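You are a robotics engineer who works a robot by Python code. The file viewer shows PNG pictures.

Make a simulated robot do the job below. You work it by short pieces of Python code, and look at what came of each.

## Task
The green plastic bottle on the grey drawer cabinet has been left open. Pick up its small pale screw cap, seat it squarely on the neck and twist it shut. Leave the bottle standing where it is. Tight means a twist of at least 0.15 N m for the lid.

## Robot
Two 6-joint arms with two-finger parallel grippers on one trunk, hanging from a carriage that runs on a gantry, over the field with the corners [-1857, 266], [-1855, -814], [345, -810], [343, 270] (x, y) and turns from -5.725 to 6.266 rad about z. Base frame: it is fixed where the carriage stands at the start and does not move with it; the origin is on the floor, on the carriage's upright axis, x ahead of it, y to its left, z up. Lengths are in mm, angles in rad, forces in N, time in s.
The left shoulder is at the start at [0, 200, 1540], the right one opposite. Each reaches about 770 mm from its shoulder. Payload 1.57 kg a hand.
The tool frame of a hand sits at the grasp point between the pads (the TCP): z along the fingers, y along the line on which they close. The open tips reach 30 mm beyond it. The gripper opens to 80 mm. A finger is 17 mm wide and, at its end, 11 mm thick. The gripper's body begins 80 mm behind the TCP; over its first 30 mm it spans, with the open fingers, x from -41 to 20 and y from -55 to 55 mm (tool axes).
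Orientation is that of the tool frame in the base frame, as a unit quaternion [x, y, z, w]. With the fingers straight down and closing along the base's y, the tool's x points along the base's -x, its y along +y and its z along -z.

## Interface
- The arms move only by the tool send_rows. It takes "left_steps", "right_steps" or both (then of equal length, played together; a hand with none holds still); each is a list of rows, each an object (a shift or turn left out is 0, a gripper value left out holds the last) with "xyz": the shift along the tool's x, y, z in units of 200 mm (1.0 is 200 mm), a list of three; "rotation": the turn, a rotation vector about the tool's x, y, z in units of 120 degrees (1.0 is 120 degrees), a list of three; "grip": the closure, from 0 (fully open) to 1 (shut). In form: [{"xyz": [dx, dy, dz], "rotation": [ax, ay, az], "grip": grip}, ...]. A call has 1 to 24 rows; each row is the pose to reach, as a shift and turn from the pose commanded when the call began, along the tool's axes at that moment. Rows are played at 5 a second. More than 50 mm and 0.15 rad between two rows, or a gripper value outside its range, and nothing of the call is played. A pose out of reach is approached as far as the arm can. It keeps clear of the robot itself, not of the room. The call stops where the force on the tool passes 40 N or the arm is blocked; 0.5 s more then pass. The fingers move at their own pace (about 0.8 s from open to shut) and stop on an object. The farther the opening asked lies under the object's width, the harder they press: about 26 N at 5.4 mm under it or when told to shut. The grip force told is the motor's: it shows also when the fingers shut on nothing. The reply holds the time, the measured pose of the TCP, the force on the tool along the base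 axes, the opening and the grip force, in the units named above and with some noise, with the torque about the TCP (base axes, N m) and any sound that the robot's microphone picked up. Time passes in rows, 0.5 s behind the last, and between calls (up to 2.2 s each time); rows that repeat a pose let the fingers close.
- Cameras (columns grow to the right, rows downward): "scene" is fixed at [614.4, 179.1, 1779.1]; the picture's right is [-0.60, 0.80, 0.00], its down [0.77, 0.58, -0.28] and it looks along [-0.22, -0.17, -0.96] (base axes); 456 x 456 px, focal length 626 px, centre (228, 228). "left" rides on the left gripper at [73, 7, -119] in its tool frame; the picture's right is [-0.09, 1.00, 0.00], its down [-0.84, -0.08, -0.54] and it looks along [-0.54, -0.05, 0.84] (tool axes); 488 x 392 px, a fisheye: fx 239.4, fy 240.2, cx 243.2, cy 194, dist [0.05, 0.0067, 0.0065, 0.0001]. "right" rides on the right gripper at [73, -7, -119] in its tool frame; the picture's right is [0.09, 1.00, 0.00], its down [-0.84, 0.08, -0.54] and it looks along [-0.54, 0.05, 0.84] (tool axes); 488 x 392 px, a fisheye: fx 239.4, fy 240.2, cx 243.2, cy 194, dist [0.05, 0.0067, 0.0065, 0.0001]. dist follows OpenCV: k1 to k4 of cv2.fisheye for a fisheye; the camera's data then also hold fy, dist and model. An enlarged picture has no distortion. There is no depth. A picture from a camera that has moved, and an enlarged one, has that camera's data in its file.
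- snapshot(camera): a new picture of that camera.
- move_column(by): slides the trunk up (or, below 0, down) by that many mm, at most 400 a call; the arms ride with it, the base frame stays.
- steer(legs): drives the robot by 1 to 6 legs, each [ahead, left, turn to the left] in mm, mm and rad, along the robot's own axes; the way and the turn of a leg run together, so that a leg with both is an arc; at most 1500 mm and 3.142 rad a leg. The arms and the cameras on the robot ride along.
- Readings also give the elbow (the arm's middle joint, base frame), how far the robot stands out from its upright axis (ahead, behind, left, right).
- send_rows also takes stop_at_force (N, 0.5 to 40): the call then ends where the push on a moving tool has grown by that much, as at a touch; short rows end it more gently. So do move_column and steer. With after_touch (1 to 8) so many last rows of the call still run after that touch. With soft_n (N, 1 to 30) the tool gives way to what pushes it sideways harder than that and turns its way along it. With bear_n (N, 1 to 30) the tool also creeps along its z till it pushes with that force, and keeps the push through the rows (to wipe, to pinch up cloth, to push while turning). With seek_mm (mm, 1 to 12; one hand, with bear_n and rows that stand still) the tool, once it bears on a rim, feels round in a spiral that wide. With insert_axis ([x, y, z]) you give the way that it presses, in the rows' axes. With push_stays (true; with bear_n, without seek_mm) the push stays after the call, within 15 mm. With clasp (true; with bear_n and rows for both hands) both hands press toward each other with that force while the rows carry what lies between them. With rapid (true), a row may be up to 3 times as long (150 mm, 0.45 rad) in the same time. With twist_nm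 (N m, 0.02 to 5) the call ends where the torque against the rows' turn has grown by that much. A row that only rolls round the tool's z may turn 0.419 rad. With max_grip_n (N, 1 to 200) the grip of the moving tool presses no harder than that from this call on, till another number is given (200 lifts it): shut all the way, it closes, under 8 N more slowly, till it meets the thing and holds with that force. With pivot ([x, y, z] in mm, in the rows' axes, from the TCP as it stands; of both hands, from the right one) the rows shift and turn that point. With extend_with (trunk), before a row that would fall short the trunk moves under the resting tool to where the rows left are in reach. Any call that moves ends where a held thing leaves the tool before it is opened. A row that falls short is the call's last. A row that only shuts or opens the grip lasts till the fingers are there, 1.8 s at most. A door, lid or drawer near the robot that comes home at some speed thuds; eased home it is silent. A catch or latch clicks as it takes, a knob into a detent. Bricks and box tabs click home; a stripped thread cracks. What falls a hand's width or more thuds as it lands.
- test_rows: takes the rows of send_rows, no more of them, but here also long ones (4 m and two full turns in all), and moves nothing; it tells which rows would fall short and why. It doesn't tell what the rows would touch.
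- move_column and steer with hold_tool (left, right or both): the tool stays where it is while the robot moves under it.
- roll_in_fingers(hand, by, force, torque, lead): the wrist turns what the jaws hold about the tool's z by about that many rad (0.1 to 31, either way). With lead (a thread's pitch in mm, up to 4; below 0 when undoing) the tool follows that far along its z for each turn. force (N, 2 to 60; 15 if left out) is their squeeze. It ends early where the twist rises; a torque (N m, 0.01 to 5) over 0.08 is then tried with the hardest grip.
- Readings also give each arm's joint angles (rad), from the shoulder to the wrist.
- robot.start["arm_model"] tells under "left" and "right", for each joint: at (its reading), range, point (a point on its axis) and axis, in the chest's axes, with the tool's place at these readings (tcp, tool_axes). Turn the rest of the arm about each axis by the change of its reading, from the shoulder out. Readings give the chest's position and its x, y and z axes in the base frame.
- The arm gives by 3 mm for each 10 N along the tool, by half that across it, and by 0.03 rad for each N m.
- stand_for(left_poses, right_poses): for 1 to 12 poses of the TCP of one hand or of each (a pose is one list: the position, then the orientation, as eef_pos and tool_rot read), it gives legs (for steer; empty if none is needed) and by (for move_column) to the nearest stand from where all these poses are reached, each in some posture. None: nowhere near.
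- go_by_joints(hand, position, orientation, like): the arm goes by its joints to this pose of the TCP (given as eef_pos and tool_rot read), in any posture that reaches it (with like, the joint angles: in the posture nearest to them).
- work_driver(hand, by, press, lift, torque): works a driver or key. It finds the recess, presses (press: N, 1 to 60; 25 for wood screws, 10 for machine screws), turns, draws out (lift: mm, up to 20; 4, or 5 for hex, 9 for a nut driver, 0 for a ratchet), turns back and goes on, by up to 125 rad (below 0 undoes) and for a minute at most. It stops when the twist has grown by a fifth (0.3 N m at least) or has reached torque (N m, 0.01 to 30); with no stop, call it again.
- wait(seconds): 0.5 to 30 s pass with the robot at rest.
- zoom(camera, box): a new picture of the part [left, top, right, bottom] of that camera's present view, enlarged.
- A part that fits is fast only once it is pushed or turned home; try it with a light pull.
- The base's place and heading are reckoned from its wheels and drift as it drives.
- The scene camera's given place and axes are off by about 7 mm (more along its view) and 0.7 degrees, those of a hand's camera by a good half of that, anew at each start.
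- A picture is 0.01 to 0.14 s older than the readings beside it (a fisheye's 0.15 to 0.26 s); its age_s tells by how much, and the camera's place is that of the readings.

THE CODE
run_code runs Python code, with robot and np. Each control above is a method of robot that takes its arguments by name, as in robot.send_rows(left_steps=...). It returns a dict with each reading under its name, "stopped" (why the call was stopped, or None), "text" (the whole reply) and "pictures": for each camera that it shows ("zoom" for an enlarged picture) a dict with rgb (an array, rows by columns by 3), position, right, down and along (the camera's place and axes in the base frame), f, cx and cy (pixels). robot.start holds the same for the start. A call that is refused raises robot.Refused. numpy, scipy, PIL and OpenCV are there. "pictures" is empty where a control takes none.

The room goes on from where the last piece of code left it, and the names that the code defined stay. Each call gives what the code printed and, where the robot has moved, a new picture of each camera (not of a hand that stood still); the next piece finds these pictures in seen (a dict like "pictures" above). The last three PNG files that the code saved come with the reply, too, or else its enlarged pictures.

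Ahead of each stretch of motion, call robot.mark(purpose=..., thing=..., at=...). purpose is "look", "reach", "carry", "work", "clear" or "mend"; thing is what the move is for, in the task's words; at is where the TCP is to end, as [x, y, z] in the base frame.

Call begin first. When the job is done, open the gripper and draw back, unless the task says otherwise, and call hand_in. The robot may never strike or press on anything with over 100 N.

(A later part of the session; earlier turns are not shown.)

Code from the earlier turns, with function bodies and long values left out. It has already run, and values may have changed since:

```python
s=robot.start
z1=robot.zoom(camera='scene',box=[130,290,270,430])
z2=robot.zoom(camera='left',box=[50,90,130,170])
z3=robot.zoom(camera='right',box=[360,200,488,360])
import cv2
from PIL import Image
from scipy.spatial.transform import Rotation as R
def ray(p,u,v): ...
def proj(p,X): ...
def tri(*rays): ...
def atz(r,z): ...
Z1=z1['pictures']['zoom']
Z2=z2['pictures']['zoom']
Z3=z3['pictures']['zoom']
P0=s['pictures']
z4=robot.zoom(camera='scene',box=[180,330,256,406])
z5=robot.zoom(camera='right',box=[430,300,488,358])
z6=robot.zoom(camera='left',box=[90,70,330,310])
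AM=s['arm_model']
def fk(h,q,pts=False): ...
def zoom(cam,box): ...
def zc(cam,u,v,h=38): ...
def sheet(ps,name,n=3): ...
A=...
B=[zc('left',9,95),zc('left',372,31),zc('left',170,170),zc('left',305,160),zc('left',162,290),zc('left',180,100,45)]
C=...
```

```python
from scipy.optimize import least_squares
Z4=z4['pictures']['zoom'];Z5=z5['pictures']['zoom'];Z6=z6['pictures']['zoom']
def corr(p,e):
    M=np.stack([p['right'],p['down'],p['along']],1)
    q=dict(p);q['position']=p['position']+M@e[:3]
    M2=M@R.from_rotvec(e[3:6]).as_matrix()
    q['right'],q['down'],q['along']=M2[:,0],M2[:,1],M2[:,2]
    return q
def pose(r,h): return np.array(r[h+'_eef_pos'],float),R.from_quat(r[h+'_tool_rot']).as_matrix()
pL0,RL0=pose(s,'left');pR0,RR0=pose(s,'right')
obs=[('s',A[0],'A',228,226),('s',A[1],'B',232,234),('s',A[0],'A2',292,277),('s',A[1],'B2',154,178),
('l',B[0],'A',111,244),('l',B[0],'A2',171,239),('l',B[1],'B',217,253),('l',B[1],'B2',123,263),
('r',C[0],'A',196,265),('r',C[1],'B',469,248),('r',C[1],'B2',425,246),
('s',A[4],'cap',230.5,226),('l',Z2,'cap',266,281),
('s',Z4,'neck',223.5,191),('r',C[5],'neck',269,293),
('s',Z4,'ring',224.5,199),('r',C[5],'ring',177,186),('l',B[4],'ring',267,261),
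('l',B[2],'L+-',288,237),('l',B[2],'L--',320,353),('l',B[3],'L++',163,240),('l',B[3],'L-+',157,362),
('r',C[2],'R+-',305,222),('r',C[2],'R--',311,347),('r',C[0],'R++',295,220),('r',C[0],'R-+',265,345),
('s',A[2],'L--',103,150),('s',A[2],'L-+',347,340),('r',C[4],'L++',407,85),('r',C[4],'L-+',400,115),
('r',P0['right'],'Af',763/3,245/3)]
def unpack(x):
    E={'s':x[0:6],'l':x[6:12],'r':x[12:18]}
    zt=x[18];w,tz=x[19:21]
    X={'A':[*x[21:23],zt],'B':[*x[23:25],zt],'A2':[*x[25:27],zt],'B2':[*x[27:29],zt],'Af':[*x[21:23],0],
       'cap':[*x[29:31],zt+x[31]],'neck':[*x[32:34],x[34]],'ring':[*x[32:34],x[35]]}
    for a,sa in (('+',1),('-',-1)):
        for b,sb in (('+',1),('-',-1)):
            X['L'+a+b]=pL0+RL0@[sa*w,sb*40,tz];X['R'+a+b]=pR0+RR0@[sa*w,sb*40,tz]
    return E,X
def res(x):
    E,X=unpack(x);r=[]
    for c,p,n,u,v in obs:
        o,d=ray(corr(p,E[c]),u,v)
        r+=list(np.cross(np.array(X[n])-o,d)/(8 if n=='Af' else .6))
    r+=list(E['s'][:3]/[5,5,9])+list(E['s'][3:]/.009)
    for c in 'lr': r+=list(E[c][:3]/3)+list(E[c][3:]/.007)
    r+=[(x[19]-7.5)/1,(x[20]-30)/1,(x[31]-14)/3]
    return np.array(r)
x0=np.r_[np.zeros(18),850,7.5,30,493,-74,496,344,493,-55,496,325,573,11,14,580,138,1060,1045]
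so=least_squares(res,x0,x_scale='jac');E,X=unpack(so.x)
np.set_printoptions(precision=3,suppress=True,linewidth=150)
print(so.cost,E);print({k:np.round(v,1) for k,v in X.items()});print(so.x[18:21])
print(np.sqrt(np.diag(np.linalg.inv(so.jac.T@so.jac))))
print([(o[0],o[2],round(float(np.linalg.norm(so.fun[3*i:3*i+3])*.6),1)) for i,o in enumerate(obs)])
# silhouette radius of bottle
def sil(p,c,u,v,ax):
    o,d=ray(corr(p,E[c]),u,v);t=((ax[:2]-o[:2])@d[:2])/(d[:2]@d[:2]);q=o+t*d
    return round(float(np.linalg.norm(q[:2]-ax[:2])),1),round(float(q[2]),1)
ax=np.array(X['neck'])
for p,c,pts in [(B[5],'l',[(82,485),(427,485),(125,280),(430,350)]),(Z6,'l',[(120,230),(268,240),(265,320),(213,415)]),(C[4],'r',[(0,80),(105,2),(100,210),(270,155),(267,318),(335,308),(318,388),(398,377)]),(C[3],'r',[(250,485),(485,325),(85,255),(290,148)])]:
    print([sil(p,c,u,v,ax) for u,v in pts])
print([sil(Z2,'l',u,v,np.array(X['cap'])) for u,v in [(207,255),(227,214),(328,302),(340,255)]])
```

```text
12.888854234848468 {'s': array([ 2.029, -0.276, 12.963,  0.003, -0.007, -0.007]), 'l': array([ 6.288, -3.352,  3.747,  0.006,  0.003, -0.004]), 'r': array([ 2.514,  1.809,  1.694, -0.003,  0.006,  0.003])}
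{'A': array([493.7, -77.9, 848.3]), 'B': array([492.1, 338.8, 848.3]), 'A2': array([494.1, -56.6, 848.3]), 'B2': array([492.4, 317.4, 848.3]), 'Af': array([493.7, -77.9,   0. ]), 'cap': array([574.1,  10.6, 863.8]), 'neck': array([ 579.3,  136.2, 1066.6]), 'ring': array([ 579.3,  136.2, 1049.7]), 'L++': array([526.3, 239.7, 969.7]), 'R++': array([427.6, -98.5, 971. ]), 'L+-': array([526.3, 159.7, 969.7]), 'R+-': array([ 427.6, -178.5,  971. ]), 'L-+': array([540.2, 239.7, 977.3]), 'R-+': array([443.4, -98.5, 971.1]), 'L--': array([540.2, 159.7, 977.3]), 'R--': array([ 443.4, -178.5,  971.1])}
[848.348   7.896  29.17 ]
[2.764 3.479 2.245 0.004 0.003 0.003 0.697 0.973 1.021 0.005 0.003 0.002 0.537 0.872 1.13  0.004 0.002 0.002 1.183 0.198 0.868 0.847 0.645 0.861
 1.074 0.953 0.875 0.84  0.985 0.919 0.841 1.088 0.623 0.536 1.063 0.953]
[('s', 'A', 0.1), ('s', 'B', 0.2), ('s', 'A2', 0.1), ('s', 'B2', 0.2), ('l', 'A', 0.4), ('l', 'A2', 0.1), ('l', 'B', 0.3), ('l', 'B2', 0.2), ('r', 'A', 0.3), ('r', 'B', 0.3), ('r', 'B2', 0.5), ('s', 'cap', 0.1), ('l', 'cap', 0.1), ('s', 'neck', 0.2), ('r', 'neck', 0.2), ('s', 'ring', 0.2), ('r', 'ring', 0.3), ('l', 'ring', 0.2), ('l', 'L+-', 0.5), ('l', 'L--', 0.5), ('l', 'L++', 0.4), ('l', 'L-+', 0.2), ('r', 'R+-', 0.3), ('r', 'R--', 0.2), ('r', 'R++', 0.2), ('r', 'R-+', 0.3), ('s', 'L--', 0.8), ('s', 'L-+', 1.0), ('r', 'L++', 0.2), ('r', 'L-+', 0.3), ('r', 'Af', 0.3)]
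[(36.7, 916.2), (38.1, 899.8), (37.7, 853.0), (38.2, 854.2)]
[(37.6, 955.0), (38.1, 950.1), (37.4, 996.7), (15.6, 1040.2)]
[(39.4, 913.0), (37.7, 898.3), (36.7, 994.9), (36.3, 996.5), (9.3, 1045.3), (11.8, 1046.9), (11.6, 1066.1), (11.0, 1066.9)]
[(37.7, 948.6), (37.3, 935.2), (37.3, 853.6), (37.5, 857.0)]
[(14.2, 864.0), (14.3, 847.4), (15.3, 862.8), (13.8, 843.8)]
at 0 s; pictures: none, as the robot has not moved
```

```python
L1=np.hypot(204.8,225.6);L2=np.hypot(206.6,117.2);L3=225.0
o1=np.arctan2(204.8,225.6)-0.6271;o2=np.arctan2(206.6,117.2)-(0.6271+0.56915)
RNG=np.array(AM['left']['range'])
Rz=lambda a:np.array([[np.cos(a),-np.sin(a),0],[np.sin(a),np.cos(a),0],[0,0,1]])
Ry=lambda a:np.array([[np.cos(a),0,np.sin(a)],[0,1,0],[-np.sin(a),0,np.cos(a)]])
DOWN=np.diag([-1.,1,-1])
def tool(phi,th,flip=False): return Rz(phi)@Ry(-th)@DOWN@(Rz(np.pi) if flip else np.eye(3))
def ik(h,p,Rt,ws=-1,back=False):
    sg=1 if h=='left' else -1
    W=p-L3*Rt[:,2]-[0,sg*199.6,0]
    az=np.arctan2(W[1],W[0]);r=np.hypot(W[0],W[1])
    if back: az=(az+2*np.pi)%(2*np.pi)-np.pi;r=-r
    d=np.hypot(r,W[2])
    if d>L1+L2-1: return None
    b=np.arctan2(r,-W[2])
    a1=b-np.arccos((d*d+L1*L1-L2*L2)/(2*d*L1));a2=b+np.arccos((d*d+L2*L2-L1*L1)/(2*d*L2))
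    q2=a1-o1;al=a2-o2
    M=tool(az,al).T@Rt   # = Rz(-q5) Ry(-q6) Rz(-q7)
    q6=ws*np.arccos(np.clip(M[2,2],-1,1));sb=np.sign(-q6)
    q5=-np.arctan2(sb*M[1,2],sb*M[0,2]);q7=-np.arctan2(sb*M[2,1],-sb*M[2,0])
    return np.array([sg*az,q2,0,al-q2,q5,q6,q7])
qq=np.array([.3,.2,0,1.1,2.2,1.2,-.7]);print(ik('right',*fk('right',qq),1),ik('left',*fk('left',qq),1))
def marg(q,skip0=False):
    if q is None: return -1
    m=np.minimum(q-RNG[:,0],RNG[:,1]-q);m[2]=9;m[3]=min(q[3]-.45,m[3])
    if skip0:m[0]=9;m[6]=9
    return m.min()
phis=np.radians(np.arange(-180,181,3))
for th in (.4,.55,.7,.85,1.0,1.15,1.3,1.57):
  for ws in (-1,1):
    best=[]
    for D in range(60,680,20):
        ok=[];prev=None;run=0;b=(0,0)
        for ph in phis:
            Rt=tool(ph,th);p=np.array([D,-199.6,1060-1555])-22*Rt[:,2]
            q=ik('right',p,Rt,ws)
            if marg(q,True)>.05 and (run==0 or np.abs(q-prev)[:6].max()<.4): run+=1
            else: run=0
            prev=q
            if run>b[0]:b=(run,ph)
        best.append(((b[0]-1)*3,D,round(np.degrees(b[1]))))
    print(th,ws,sorted(best)[::-1][:4],[x[0] for x in best])
```

```text
[ 0.3    0.199  0.     1.102 -2.2    1.201  0.701] [ 0.3  0.2  0.   1.1  2.2  1.2 -0.7]
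0.4 -1 [(-3, 660, 0), (-3, 640, 0), (-3, 620, 0), (-3, 600, 0)] [-3, -3, -3, -3, -3, -3, -3, -3, -3, -3, -3, -3, -3, -3, -3, -3, -3, -3, -3, -3, -3, -3, -3, -3, -3, -3, -3, -3, -3, -3, -3]
0.4 1 [(69, 380, -45), (69, 360, -45), (69, 340, -45), (66, 400, -45)] [-3, 36, 66, 57, 54, 48, 48, 45, 45, 45, 48, 48, 54, 63, 69, 69, 69, 66, 63, 51, 39, 27, 18, 6, -3, -3, -3, -3, -3, -3, -3]
0.55 -1 [(30, 580, 15), (0, 140, 0), (-3, 660, 0), (-3, 640, 0)] [-3, -3, -3, -3, 0, -3, -3, -3, -3, -3, -3, -3, -3, -3, -3, -3, -3, -3, -3, -3, -3, -3, -3, -3, -3, -3, 30, -3, -3, -3, -3]
0.55 1 [(105, 340, -24), (102, 360, -27), (90, 380, -27), (81, 400, -27)] [-3, -3, 24, 48, 60, 57, 57, 60, 60, 63, 63, 66, 72, 81, 105, 102, 90, 81, 69, 60, 51, 42, 36, 27, 15, 6, -3, -3, -3, -3, -3]
0.7 -1 [(72, 560, 36), (48, 580, 24), (36, 540, 18), (18, 520, 9)] [-3, -3, -3, -3, -3, 0, 6, 12, 12, 12, 12, -3, -3, -3, -3, -3, -3, -3, -3, -3, -3, -3, -3, 18, 36, 72, 48, 12, -3, -3, -3]
0.7 1 [(117, 320, -15), (105, 340, -15), (93, 360, -15), (84, 380, -18)] [-3, -3, -3, -3, 42, 54, 60, 63, 63, 69, 69, 75, 81, 117, 105, 93, 84, 75, 69, 60, 54, 48, 42, 33, 27, 18, 9, -3, -3, -3, -3]
0.85 -1 [(66, 560, 33), (66, 540, 33), (54, 580, 27), (54, 520, 27)] [-3, -3, -3, -3, -3, -3, -3, 0, 6, 24, 24, 30, 30, 30, 30, 30, 30, 36, 36, 36, 42, 42, 48, 54, 66, 66, 54, 30, -3, -3, -3]
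0.85 1 [(108, 300, -9), (99, 320, -9), (93, 340, -9), (87, 360, -9)] [-3, -3, -3, -3, -3, 33, 51, 60, 66, 69, 75, 81, 108, 99, 93, 87, 78, 72, 66, 60, 54, 48, 42, 36, 30, 21, 18, 6, -3, -3, -3]
1.0 -1 [(72, 540, 36), (72, 520, 36), (66, 500, 33), (60, 560, 30)] [-3, -3, -3, -3, -3, -3, -3, -3, 0, 6, 9, 12, 36, 36, 42, 42, 48, 48, 48, 54, 54, 60, 66, 72, 72, 60, 42, 18, -3, -3, -3]
1.0 1 [(96, 300, -3), (87, 320, -6), (87, 280, -3), (84, 340, -6)] [-3, -3, -3, -3, -3, -3, 33, 54, 63, 69, 78, 87, 96, 87, 84, 78, 72, 66, 63, 57, 51, 48, 42, 36, 30, 24, 15, 6, -3, -3, -3]
1.15 -1 [(33, 520, -3), (30, 500, -3), (30, 480, -3), (27, 540, -3)] [-3, -3, -3, -3, -3, -3, -3, -3, -3, 0, 6, 9, 12, 15, 18, 18, 21, 24, 24, 27, 27, 30, 30, 33, 27, 21, 9, -3, -3, -3, -3]
1.15 1 [(87, 280, -3), (84, 300, -3), (78, 320, -3), (78, 260, -3)] [-3, -3, -3, -3, -3, -3, -3, 42, 57, 66, 78, 87, 84, 78, 72, 69, 66, 60, 57, 51, 48, 42, 39, 33, 27, 21, 9, -3, -3, -3, -3]
1.3 -1 [(27, 500, -3), (27, 480, -3), (24, 460, -3), (24, 440, -3)] [-3, -3, -3, -3, -3, -3, -3, -3, -3, -3, 3, 6, 9, 12, 15, 18, 21, 21, 24, 24, 24, 27, 27, 21, 15, 0, -3, -3, -3, -3, -3]
1.3 1 [(78, 260, -3), (72, 280, -3), (69, 300, -3), (66, 320, -3)] [-3, -3, -3, -3, -3, -3, -3, 18, 51, 66, 78, 72, 69, 66, 60, 57, 54, 51, 45, 42, 39, 33, 27, 21, 36, 12, -3, -3, -3, -3, -3]
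1.57 -1 [(3, 420, -6), (3, 400, -6), (3, 380, -6), (3, 360, -6)] [-3, -3, -3, -3, -3, -3, -3, -3, -3, -3, -3, -3, 0, 0, 0, 3, 3, 3, 3, 0, -3, -3, -3, -3, -3, -3, -3, -3, -3, -3, -3]
1.57 1 [(84, 300, 42), (78, 320, 39), (72, 340, 36), (66, 360, 33)] [-3, -3, -3, -3, -3, -3, -3, -3, 39, 48, 45, 42, 84, 78, 72, 66, 60, 48, 42, 30, -3, -3, -3, -3, -3, -3, -3, -3, -3, -3, -3]
at 0 s; pictures: none, as the robot has not moved
```

```python
_ik=ik
def ik(h,p,Rt,ws=-1,back=False):
    q=_ik(h,p,Rt,ws,back)
    if q is not None and h=='right': q[4]*=-1;q[6]*=-1
    return q
def gpt(th,b=2.,h=5.):   # cap centre in tool frame: b behind, h above the lowest pad corner
    return np.array([8.,0,29.5])+tool(0,th).T@[-b,0,h]
for th in (.7,.75,.8,.85,.9,.95,1.0):
    out=[]
    for D in range(510,590,10):
        m=0
        for ph in range(0,60):
            Rt=tool(np.radians(ph),th);q=ik('right',np.array([D,-199.6,1062-1556])-Rt@gpt(th),Rt)
            if q is None or q[5]<-.925 or q[3]<.42:break
            m=ph
        Rt=tool(0,th);q=ik('right',np.array([D,-199.6,1062-1556])-Rt@gpt(th),Rt)
        out.append((D,m,round(float(q[5]),2)))
    print(th,gpt(th),out)
BX=np.array(X['neck'][:2]);CAP=np.array(X['cap'])
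for DL in (340,380,420):
  for thL in (.7,.85,1.0,1.15):
    m=None
    for ph in range(0,80):
        Rt=tool(-np.radians(ph),thL);q=ik('left',np.array([DL,199.6,965-1556])-Rt@[0,0,12],Rt)
        if q is None or q[5]<-.9 or q[3]<.5:break
        m=(ph,q)
    print(DL,thL,m)
```

```text
0.7 [ 6.309  0.    24.387] [(510, 0, -0.94), (520, 6, -0.92), (530, 13, -0.9), (540, 18, -0.87), (550, 25, -0.84), (560, 39, -0.81), (570, 34, -0.78), (580, 28, -0.73)]
0.75 [ 6.055  0.    24.478] [(510, 16, -0.87), (520, 19, -0.85), (530, 22, -0.83), (540, 26, -0.81), (550, 31, -0.78), (560, 39, -0.75), (570, 34, -0.72), (580, 30, -0.68)]
0.8 [ 5.807  0.    24.582] [(510, 23, -0.79), (520, 25, -0.78), (530, 27, -0.76), (540, 31, -0.74), (550, 37, -0.72), (560, 39, -0.69), (570, 35, -0.66), (580, 30, -0.62)]
0.85 [ 5.564  0.    24.698] [(510, 27, -0.72), (520, 29, -0.7), (530, 31, -0.69), (540, 34, -0.67), (550, 42, -0.64), (560, 38, -0.62), (570, 34, -0.59), (580, 30, -0.55)]
0.9 [ 5.327  0.    24.825] [(510, 30, -0.64), (520, 32, -0.62), (530, 34, -0.61), (540, 37, -0.59), (550, 41, -0.57), (560, 37, -0.54), (570, 33, -0.51), (580, 29, -0.48)]
0.95 [ 5.096  0.    24.965] [(510, 32, -0.55), (520, 34, -0.54), (530, 36, -0.52), (540, 40, -0.51), (550, 39, -0.49), (560, 36, -0.46), (570, 32, -0.44), (580, 29, -0.4)]
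1.0 [ 4.873  0.    25.116] [(510, 34, -0.46), (520, 35, -0.45), (530, 37, -0.44), (540, 41, -0.42), (550, 38, -0.4), (560, 34, -0.38), (570, 31, -0.35), (580, 27, -0.32)]
340 0.7 (30, array([ 0.352, -0.083,  0.   ,  1.336,  0.691, -0.889, -1.223]))
340 0.85 (32, array([ 0.463, -0.069,  0.   ,  1.201,  0.979, -0.882, -1.58 ]))
340 1.0 (31, array([ 0.546, -0.04 ,  0.   ,  1.019,  1.271, -0.894, -1.912]))
340 1.15 (25, array([ 0.566, -0.014,  0.   ,  0.793,  1.652, -0.882, -2.267]))
380 0.7 (34, array([ 0.325,  0.079,  0.   ,  1.15 ,  0.715, -0.896, -1.283]))
380 0.85 (37, array([ 0.423,  0.112,  0.   ,  0.984,  1.001, -0.898, -1.649]))
380 1.0 (35, array([ 0.486,  0.146,  0.   ,  0.779,  1.309, -0.887, -1.981]))
380 1.15 (27, array([ 0.483,  0.178,  0.   ,  0.517,  1.761, -0.861, -2.382]))
420 0.7 (41, array([ 0.318,  0.304,  0.   ,  0.826,  0.788, -0.896, -1.47 ]))
420 0.85 (44, array([ 0.401,  0.409,  0.   ,  0.505,  1.11 , -0.882, -1.906]))
420 1.0 (32, array([ 0.399,  0.3  ,  0.   ,  0.53 ,  1.467, -0.764, -2.082]))
420 1.15 (11, array([ 0.196,  0.18 ,  0.   ,  0.514,  2.414, -0.547, -2.657]))
at 0 s; pictures: none, as the robot has not moved
```

```python
def row(p0,R0,p,Rt,grip=None):
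    d={'xyz':[float(v) for v in R0.T@(np.array(p)-p0)/200],'rotation':[float(v) for v in R.from_matrix(R0.T@Rt).as_rotvec()/np.radians(120)]}
    if grip is not None:d['grip']=float(grip)
    return d
def standxy(D,DL):
    y=(108800-(D*D-DL*DL))/800;return np.array([579-np.sqrt(DL*DL-(64+y)**2),y])
TH=.9
for zL in (965,940,915):
  for DL in (300,340,370,400):
    o=[]
    for thL in (.6,.7,.8,.9):
      m=None
      for ph in range(0,80):
        Rt=tool(-np.radians(ph),thL);q=ik('left',np.array([DL,199.6,zL-1556])-Rt@[0,0,14],Rt)
        if q is None or q[5]<-.9 or q[3]<.5:break
        m=ph
      o.append((thL,m))
    c=standxy(547,DL)
    print(zL,DL,c,round(np.degrees(np.arctan2(136-c[1]+199.6,579-c[0])-np.arctan2(136-c[1]-199.6,579-c[0]))),o)
def trial(DL,zL,thL,dev):
    c=np.r_[standxy(547,DL),15]
    aR=np.arctan2(136-c[1]+199.6,579-c[0]);aL=np.arctan2(136-c[1]-199.6,579-c[0])-np.radians(dev)
    RL=tool(aL,thL);pl=np.r_[BX,zL]-RL@[0,0,14]-c
    rr=[];ll=[]
    for d in (0,20,40,20,0,-10,-20,-30,-35,-40):
        Rt=tool(aR+np.radians(d),TH);rr.append(row(pR0,RR0,np.r_[BX,1062]-Rt@gpt(TH)-c,Rt));ll.append(row(pL0,RL0,pl,RL))
    print(c,np.degrees([aR,aL]),robot.test_rows(left_steps=ll,right_steps=rr)['text'])
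trial(400,965,.8,38)
trial(370,940,.75,38)
trial(400,965,.8,10)
```

```text
965 300 [ 285.374 -125.511] 46 [(0.6, 23), (0.7, 27), (0.8, 28), (0.9, 28)]
965 340 [240.283 -93.511] 47 [(0.6, 24), (0.7, 30), (0.8, 32), (0.9, 32)]
965 370 [209.011 -66.886] 47 [(0.6, 26), (0.7, 32), (0.8, 35), (0.9, 35)]
965 400 [179.845 -38.011] 47 [(0.6, 30), (0.7, 36), (0.8, 38), (0.9, 39)]
940 300 [ 285.374 -125.511] 46 [(0.6, 30), (0.7, 32), (0.8, 32), (0.9, 31)]
940 340 [240.283 -93.511] 47 [(0.6, 33), (0.7, 36), (0.8, 37), (0.9, 36)]
940 370 [209.011 -66.886] 47 [(0.6, 37), (0.7, 40), (0.8, 41), (0.9, 41)]
940 400 [179.845 -38.011] 47 [(0.6, 46), (0.7, 48), (0.8, 42), (0.9, 34)]
915 300 [ 285.374 -125.511] 46 [(0.6, 38), (0.7, 38), (0.8, 37), (0.9, 34)]
915 340 [240.283 -93.511] 47 [(0.6, 44), (0.7, 45), (0.8, 46), (0.9, 35)]
915 370 [209.011 -66.886] 47 [(0.6, 51), (0.7, 44), (0.8, 36), (0.9, 25)]
915 400 [179.845 -38.011] 47 [(0.6, 37), (0.7, 32), (0.8, 24), (0.9, 8)]
[179.845 -38.011  15.   ] [ 43.107 -41.668] right hand would fall short: row 1, 2, 3, 4, 5, 6, 7, 8, 9, 10 (row 1: joint 3, 5 at its end (1 is at the shoulder); short by 310.0 mm and 1.152 rad; another posture of the arm reaches the last pose; with extend_with the robot looks for a place from which the rows are in reach)
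[209.011 -66.886  15.   ] [ 47.409 -37.491] right hand would fall short: row 1, 2, 3, 4, 5, 6, 7, 8, 9, 10 (row 1: joint 3, 5 at its end (1 is at the shoulder); short by 342.0 mm and 1.187 rad; another posture of the arm reaches the last pose; with extend_with the robot looks for a place from which the rows are in reach)
[179.845 -38.011  15.   ] [ 43.107 -13.668] right hand would fall short: row 1, 2, 3, 4, 5, 6, 7, 8, 9, 10 (row 1: joint 3, 5 at its end (1 is at the shoulder); short by 310.0 mm and 1.152 rad; another posture of the arm reaches the last pose; with extend_with the robot looks for a place from which the rows are in reach)
at 0 s; pictures: scene
```

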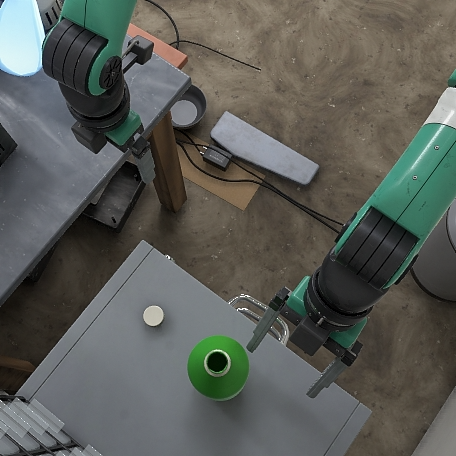

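```python
C0=np.array([0,0,1540.5])
def qrow(h,q):
    p,Rt=fk(h,q);return row(*(pose(s,h)),p+C0,Rt)
q0=np.array(AM['right']['at'])
def trial(DL,zL,thL,dev,pre):
    c=np.r_[standxy(547,DL),15]
    aR=np.arctan2(136-c[1]+199.6,579-c[0]);aL=np.arctan2(136-c[1]-199.6,579-c[0])-np.radians(dev)
    RL=tool(aL,thL);pl=np.r_[BX,zL]-RL@[0,0,14]-c
    rr=list(pre);ll=[row(pL0,RL0,pl,RL)]*len(pre)
    for d in (0,20,40,20,0,-10,-20,-30,-35,-40):
        Rt=tool(aR+np.radians(d),TH);rr.append(row(pR0,RR0,np.r_[BX,1062]-Rt@gpt(TH)-c,Rt));ll.append(row(pL0,RL0,pl,RL))
    print(c,np.degrees([aR,aL]),robot.test_rows(left_steps=ll,right_steps=rr)['text'])
p1,R1=fk('right',[0,.75,0,.25,0,-.6,0])
pre=[row(pR0,RR0,p1+C0+[6,0,-6],R1),qrow('right',[.2,.5,0,.7,0,-.5,0])]
print(robot.test_rows(right_steps=pre)['text'])
trial(400,965,.8,38,pre)
trial(390,940,.75,40,pre)
trial(400,965,.8,10,pre)
```

```text
right hand would fall short: row 1 (row 1: the arm is stretched; short by 29.0 mm and 0.105 rad; another posture of the arm reaches the last pose; with extend_with the robot looks for a place from which the rows are in reach)
[179.845 -38.011  15.   ] [ 43.107 -41.668] right hand would fall short: row 1 (row 1: the arm is stretched; short by 26.0 mm and 0.105 rad; another posture of the arm reaches the last pose; with extend_with the robot looks for a place from which the rows are in reach)
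[189.333 -47.886  15.   ] [ 44.542 -42.309] right hand would fall short: row 1 (row 1: the arm is stretched; short by 26.0 mm and 0.105 rad; another posture of the arm reaches the last pose; with extend_with the robot looks for a place from which the rows are in reach)
[179.845 -38.011  15.   ] [ 43.107 -13.668] right hand would fall short: row 1, 11, 12 (row 1: the arm is stretched; short by 29.0 mm and 0.105 rad; another posture of the arm reaches the last pose; with extend_with the robot looks for a place from which the rows are in reach)
at 0 s; pictures: scene
```

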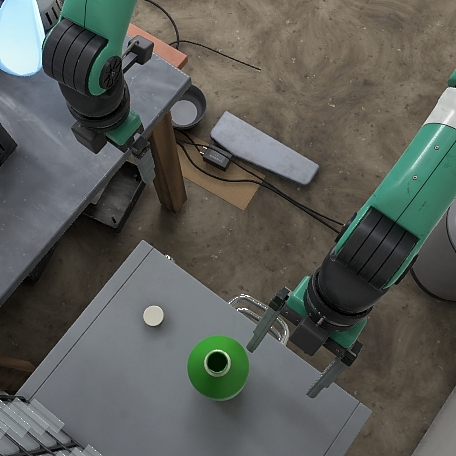

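```python
from scipy.spatial.transform import Slerp
def ease(n):
    t=np.arange(1,n+1)/n;return .5*t+.5*(3*t*t-2*t**3)
def line(a,b,n):
    sl=Slerp([0,1],R.from_matrix([a[1],b[1]]))
    return [(a[0]+(np.array(b[0])-a[0])*u,sl(min(u,1)).as_matrix()) for u in ease(n)]
def rows(a,path,grip=None): return [row(a[0],a[1],p,Rt,grip) for p,Rt in path]
def L(v): return [round(float(x),4) for x in v]
WL=(np.array([503,210,998.]),tool(np.radians(-8),.78))
WR=(np.array([492,-50,990.]),tool(np.radians(35),TH))
ST=np.array([189,-48,0.])
for c in (0*ST,ST*.5,ST):
    print(ik('left',WL[0]-C0-c,WL[1]),ik('right',WR[0]-C0-c,WR[1]))
lr=rows((pL0,RL0),line((pL0,RL0),WL,4))
t=robot.test_rows(left_steps=lr)['text'];print(t)
if 'short' not in t or 'no row' in t.lower():
    robot.mark(purpose='reach',thing='green plastic bottle',at=L(WL[0]))
    r=robot.send_rows(left_steps=lr);print(r['text'])
    robot.mark(purpose='reach',thing='screw cap',at=L(WR[0]))
    r=robot.go_by_joints(hand='right',position=L(WR[0]),orientation=L(R.from_matrix(WR[1]).as_quat()),like=L(ik('right',WR[0]-C0,WR[1])));print(r['text'])
```

```text
[ 0.093  0.359  0.     0.868  0.354 -0.487 -0.483] [-0.139  0.521  0.     0.425  1.306 -0.378 -1.594]
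[ 0.22   0.003  0.     1.367  0.413 -0.665 -0.594] [-0.279  0.065  0.     1.163  0.649 -0.436 -0.813]
[ 0.473 -0.263  0.     1.626  0.611 -0.781 -0.925] [-0.547 -0.197  0.     1.441  0.148 -0.349 -0.179]
every row is in reach
time: 1.6
left_eef_pos: [503.2, 210.9, 998.8]
left_tool_rot: [0.066, 0.922, -0.025, 0.38]
left_ft_force: [0.1, -0.3, 0.0]
left_wrist_torque: [0.03, -0.01, 0.01]
left_gripper_width: 79.9
left_grasp_force: 0.0
left_joint angles: [0.093, 0.354, 0.0, 0.88, 0.351, -0.49, -0.482]
left_elbow: [134.8, 213.8, 1265.2]
right_eef_pos: [435.1, -138.5, 1000.1]
right_tool_rot: [0.0, 1.0, 0.0, 0.005]
right_ft_force: [-0.3, -0.1, -0.8]
right_wrist_torque: [0.04, 0.02, 0.03]
right_gripper_width: 79.5
right_grasp_force: 0.0
right_joint angles: [-0.138, 0.929, 0.0, 0.04, 0.0, -0.96, 0.138]
right_elbow: [261.1, -163.5, 1386.1]
left joints allow a turn about the tool's z of: [2.443, -3.491]
trunk travel left (down, up): [-620.0, 16.0]
robot x, y, heading: [-0.9, -1.2, -0.002]
stands out: [536.0, 94.0, 280.0, 271.0]
chest position: [0.3, 0.4, 1540.9]
chest axes: [[1.0, 0.0, 0.0], [0.0, 1.0, 0.0], [0.0, 0.0, 1.0]]
time: 4.0
left_eef_pos: [503.1, 210.8, 998.8]
left_tool_rot: [0.066, 0.922, -0.026, 0.38]
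left_ft_force: [-0.3, -0.1, -0.9]
left_wrist_torque: [0.0, 0.05, -0.03]
left_gripper_width: 79.9
left_grasp_force: 0.0
left_joint angles: [0.093, 0.354, 0.0, 0.88, 0.351, -0.49, -0.482]
left_elbow: [134.8, 213.8, 1265.2]
right_eef_pos: [492.6, -49.9, 989.7]
right_tool_rot: [-0.27, 0.858, 0.131, 0.416]
right_ft_force: [0.4, 0.1, -0.4]
right_wrist_torque: [0.02, 0.01, 0.02]
right_gripper_width: 79.5
right_grasp_force: 0.0
right_joint angles: [-0.14, 0.518, 0.0, 0.433, 1.302, -0.379, -1.59]
right_elbow: [178.6, -174.1, 1292.3]
trunk travel left (down, up): [-620.0, 16.0]
robot x, y, heading: [-0.9, -1.2, -0.002]
stands out: [545.0, 94.0, 280.0, 271.0]
chest position: [0.3, 0.4, 1541.1]
chest axes: [[1.0, 0.0, 0.0], [0.0, 1.0, 0.0], [0.0, 0.0, 1.0]]
at 4 s; pictures: scene, right, left
```

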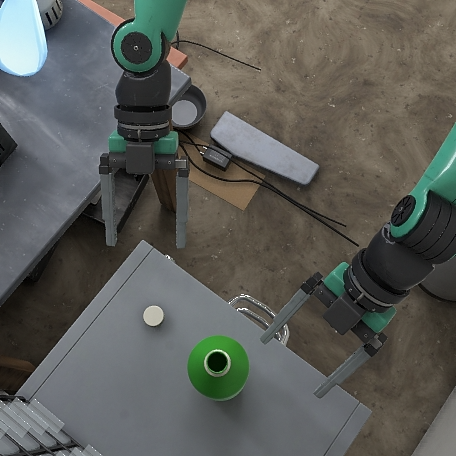

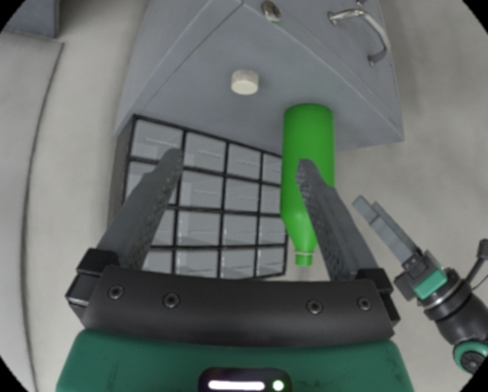

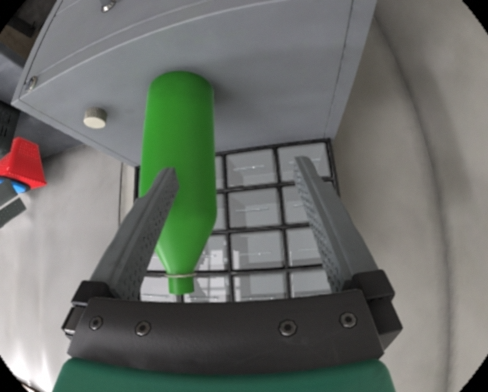

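```python
S1=dict(seen);r1=r
CN={'s':'scene','l':'left','r':'right'}
def zat(c,Xp,h=38,S=None):
    S=S or seen
    u,v=proj(corr(S[CN[c]],E[c]),np.array(Xp,float))[0];return zc(CN[c],round(u),round(v),h)
def circ(c,rad,n=24,ax=None):
    t=np.linspace(0,2*np.pi,n,endpoint=False);P=np.stack([rad*np.cos(t),rad*np.sin(t),0*t],1)
    if ax is not None:P=P@ax.T
    return np.array(c)+P
def draw(p,c,pts,col=(255,0,0),a=None):
    a=p['rgb'].copy() if a is None else a
    for u,v in proj(corr(p,E[c]),np.array(pts,float)):
        if abs(u)<2000 and abs(v)<2000: cv2.circle(a,(int(u),int(v)),1,col,-1)
    return a
def model():
    return np.vstack([circ(X['neck'],11.4),circ(X['ring'],15.1),circ(X['cap'],14.4),circ([*X['cap'][:2],X['A'][2]],14.4),X['A'],X['A2'],X['B'],X['B2']])
D1=[('r',zat('r',X['cap'],24)),('r',zat('r',X['neck'],24)),('r',zat('r',X['A2'])),('l',zat('l',X['cap'],24)),('l',zat('l',X['ring'],30)),('l',zat('l',X['A'])),('r',zat('r',X['B'],24))]
sheet([draw(p,c,model()) for c,p in D1],'a.png')
```

```text
at 4 s; pictures: a.png
```

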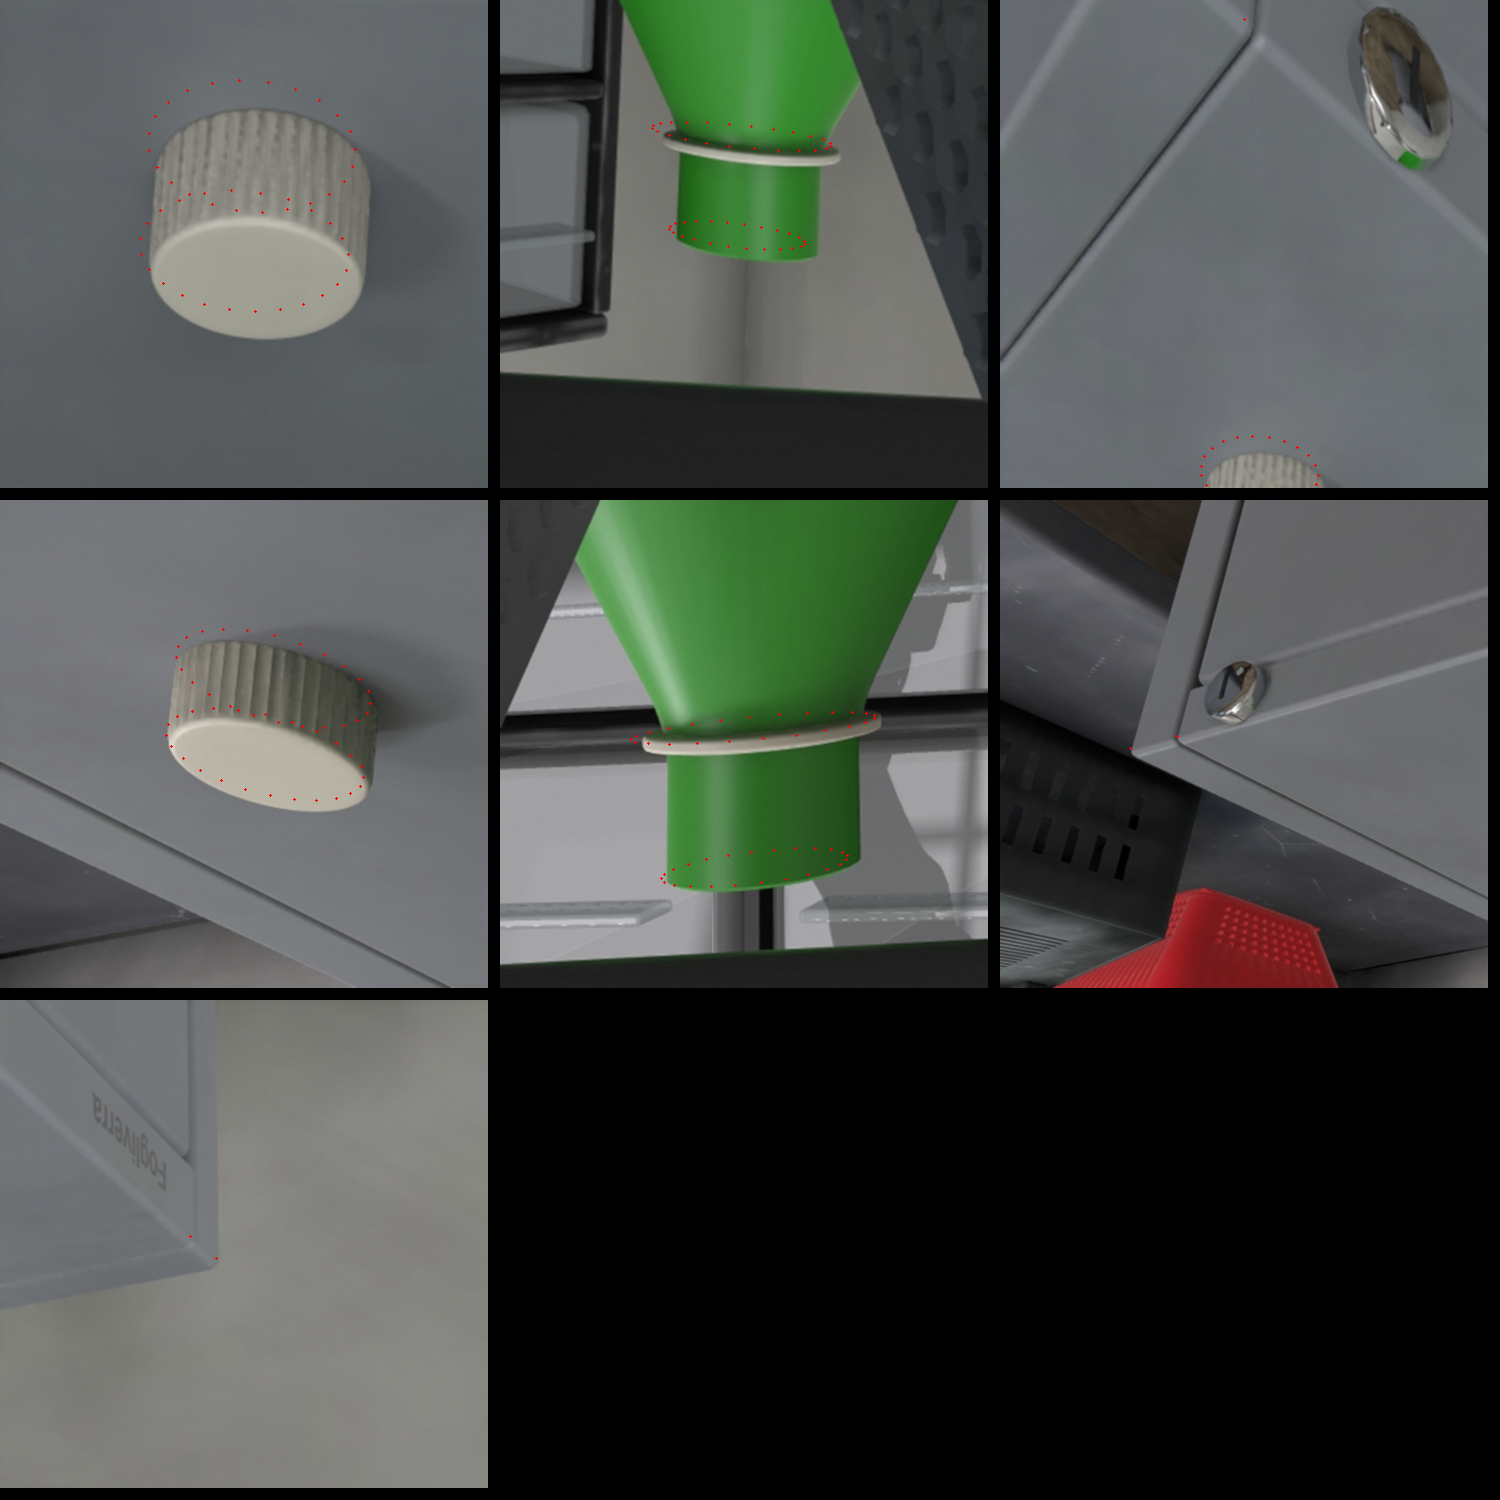

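```python
F1=[zoom('scene',[100,190,196,286]),zoom('scene',[250,320,336,406])]
robot.mark(purpose='reach',thing='screw cap',at=L(WR[0]))
r=robot.steer(legs=[[189,-48,0]],hold_tool='both');print(r['text'])
sheet(F1,'b.png',2)
```

```text
time: 8.6
left_eef_pos: [502.8, 210.2, 999.3]
left_tool_rot: [0.065, 0.922, -0.026, 0.38]
left_ft_force: [0.0, -0.6, -0.3]
left_wrist_torque: [-0.01, -0.01, 0.01]
left_gripper_width: 79.9
left_grasp_force: 0.2
left_joint angles: [0.471, -0.264, 0.0, 1.628, 0.611, -0.782, -0.925]
left_elbow: [146.7, 132.4, 1238.4]
right_eef_pos: [491.8, -49.2, 990.0]
right_tool_rot: [-0.271, 0.858, 0.131, 0.416]
right_ft_force: [0.3, 0.1, 0.4]
right_wrist_torque: [0.0, 0.01, -0.04]
right_gripper_width: 79.5
right_grasp_force: 0.1
right_joint angles: [-0.548, -0.195, 0.0, 1.44, 0.143, -0.346, -0.175]
right_elbow: [167.6, -260.5, 1238.3]
trunk travel left (down, up): [-620.0, 16.0]
robot x, y, heading: [184.9, -46.2, -0.0]
stands out: [356.0, 108.0, 332.0, 286.0]
chest position: [189.5, -48.1, 1539.8]
chest axes: [[1.0, 0.0014, 0.0], [-0.0014, 1.0, 0.0], [0.0, 0.0, 1.0]]
at 9 s; pictures: scene, b.png
```

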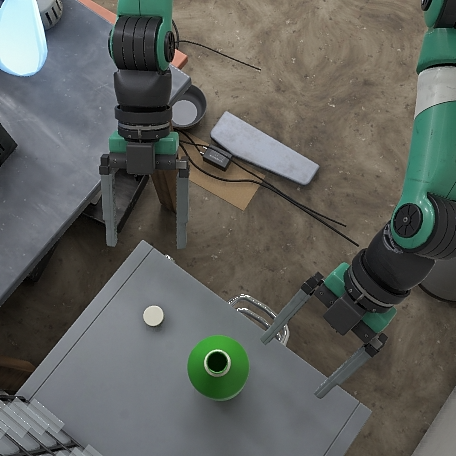

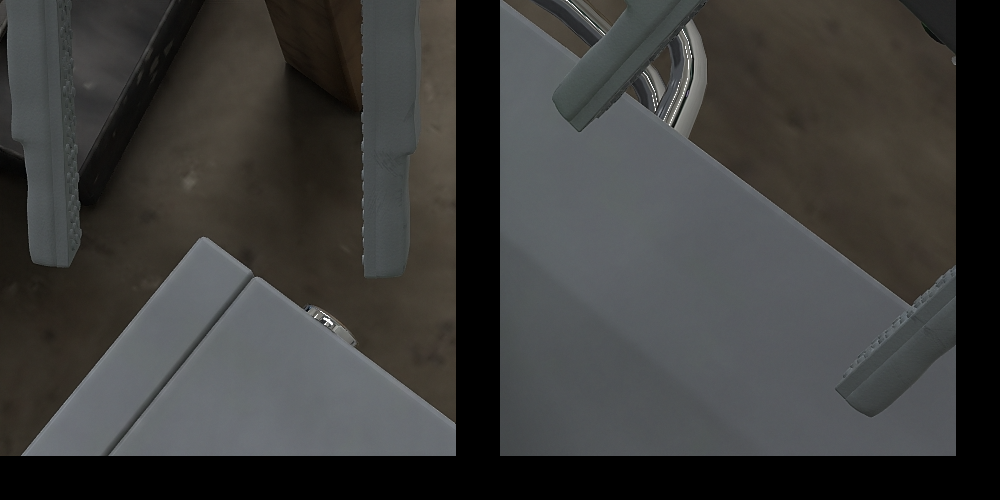

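```python
r2=r
robot.mark(purpose='reach',thing='screw cap',at=[492,-49,905])
r=robot.move_column(by=-85);print(r['text']);r3=r
S3={k:robot.snapshot(camera=k)['pictures'][k] for k in ('scene','left','right')}
D3=[('r',zat('r',X['cap'],30,S3)),('r',zat('r',X['B'],30,S3)),('l',zat('l',X['cap'],24,S3)),('l',zat('l',X['A'],38,S3)),('l',zat('l',X['B'],38,S3))]
pr,Rr=pose(r,'right');pl,Rl=pose(r,'left')
def tips(p,Rt,w=40): return np.array([p+Rt@[a*7.9,b*w,29.2] for a in (1,-1) for b in (1,-1)])
D3+=[('s',zat('s',pr+Rr@[0,0,25],45,S3)),('s',zat('s',pl+Rl@[0,0,25],45,S3))]
sheet([draw(p,c,np.vstack([model(),tips(pr,Rr),tips(pl,Rl)])) for c,p in D3],'a.png')
```

```text
time: 10.1
left_eef_pos: [501.7, 210.6, 913.8]
left_tool_rot: [0.065, 0.922, -0.026, 0.38]
left_ft_force: [0.1, -0.5, -0.4]
left_wrist_torque: [-0.01, 0.02, 0.03]
left_gripper_width: 79.9
left_grasp_force: 0.0
left_joint angles: [0.471, -0.265, 0.0, 1.632, 0.609, -0.784, -0.923]
left_elbow: [146.4, 130.9, 1156.0]
right_eef_pos: [492.3, -48.8, 905.7]
right_tool_rot: [-0.271, 0.858, 0.131, 0.416]
right_ft_force: [-0.3, 0.1, -0.2]
right_wrist_torque: [0.0, 0.03, -0.01]
right_gripper_width: 79.5
right_grasp_force: 0.1
right_joint angles: [-0.548, -0.197, 0.0, 1.443, 0.141, -0.347, -0.171]
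right_elbow: [167.9, -261.1, 1149.9]
trunk travel left (down, up): [-535.0, 101.0]
robot x, y, heading: [185.0, -46.2, -0.0]
stands out: [355.0, 108.0, 332.0, 286.0]
chest position: [189.0, -48.0, 1455.8]
chest axes: [[1.0, 0.0014, 0.0], [-0.0014, 1.0, 0.0], [0.0, 0.0, 1.0]]
at 10 s; pictures: scene, right, left, a.png
```

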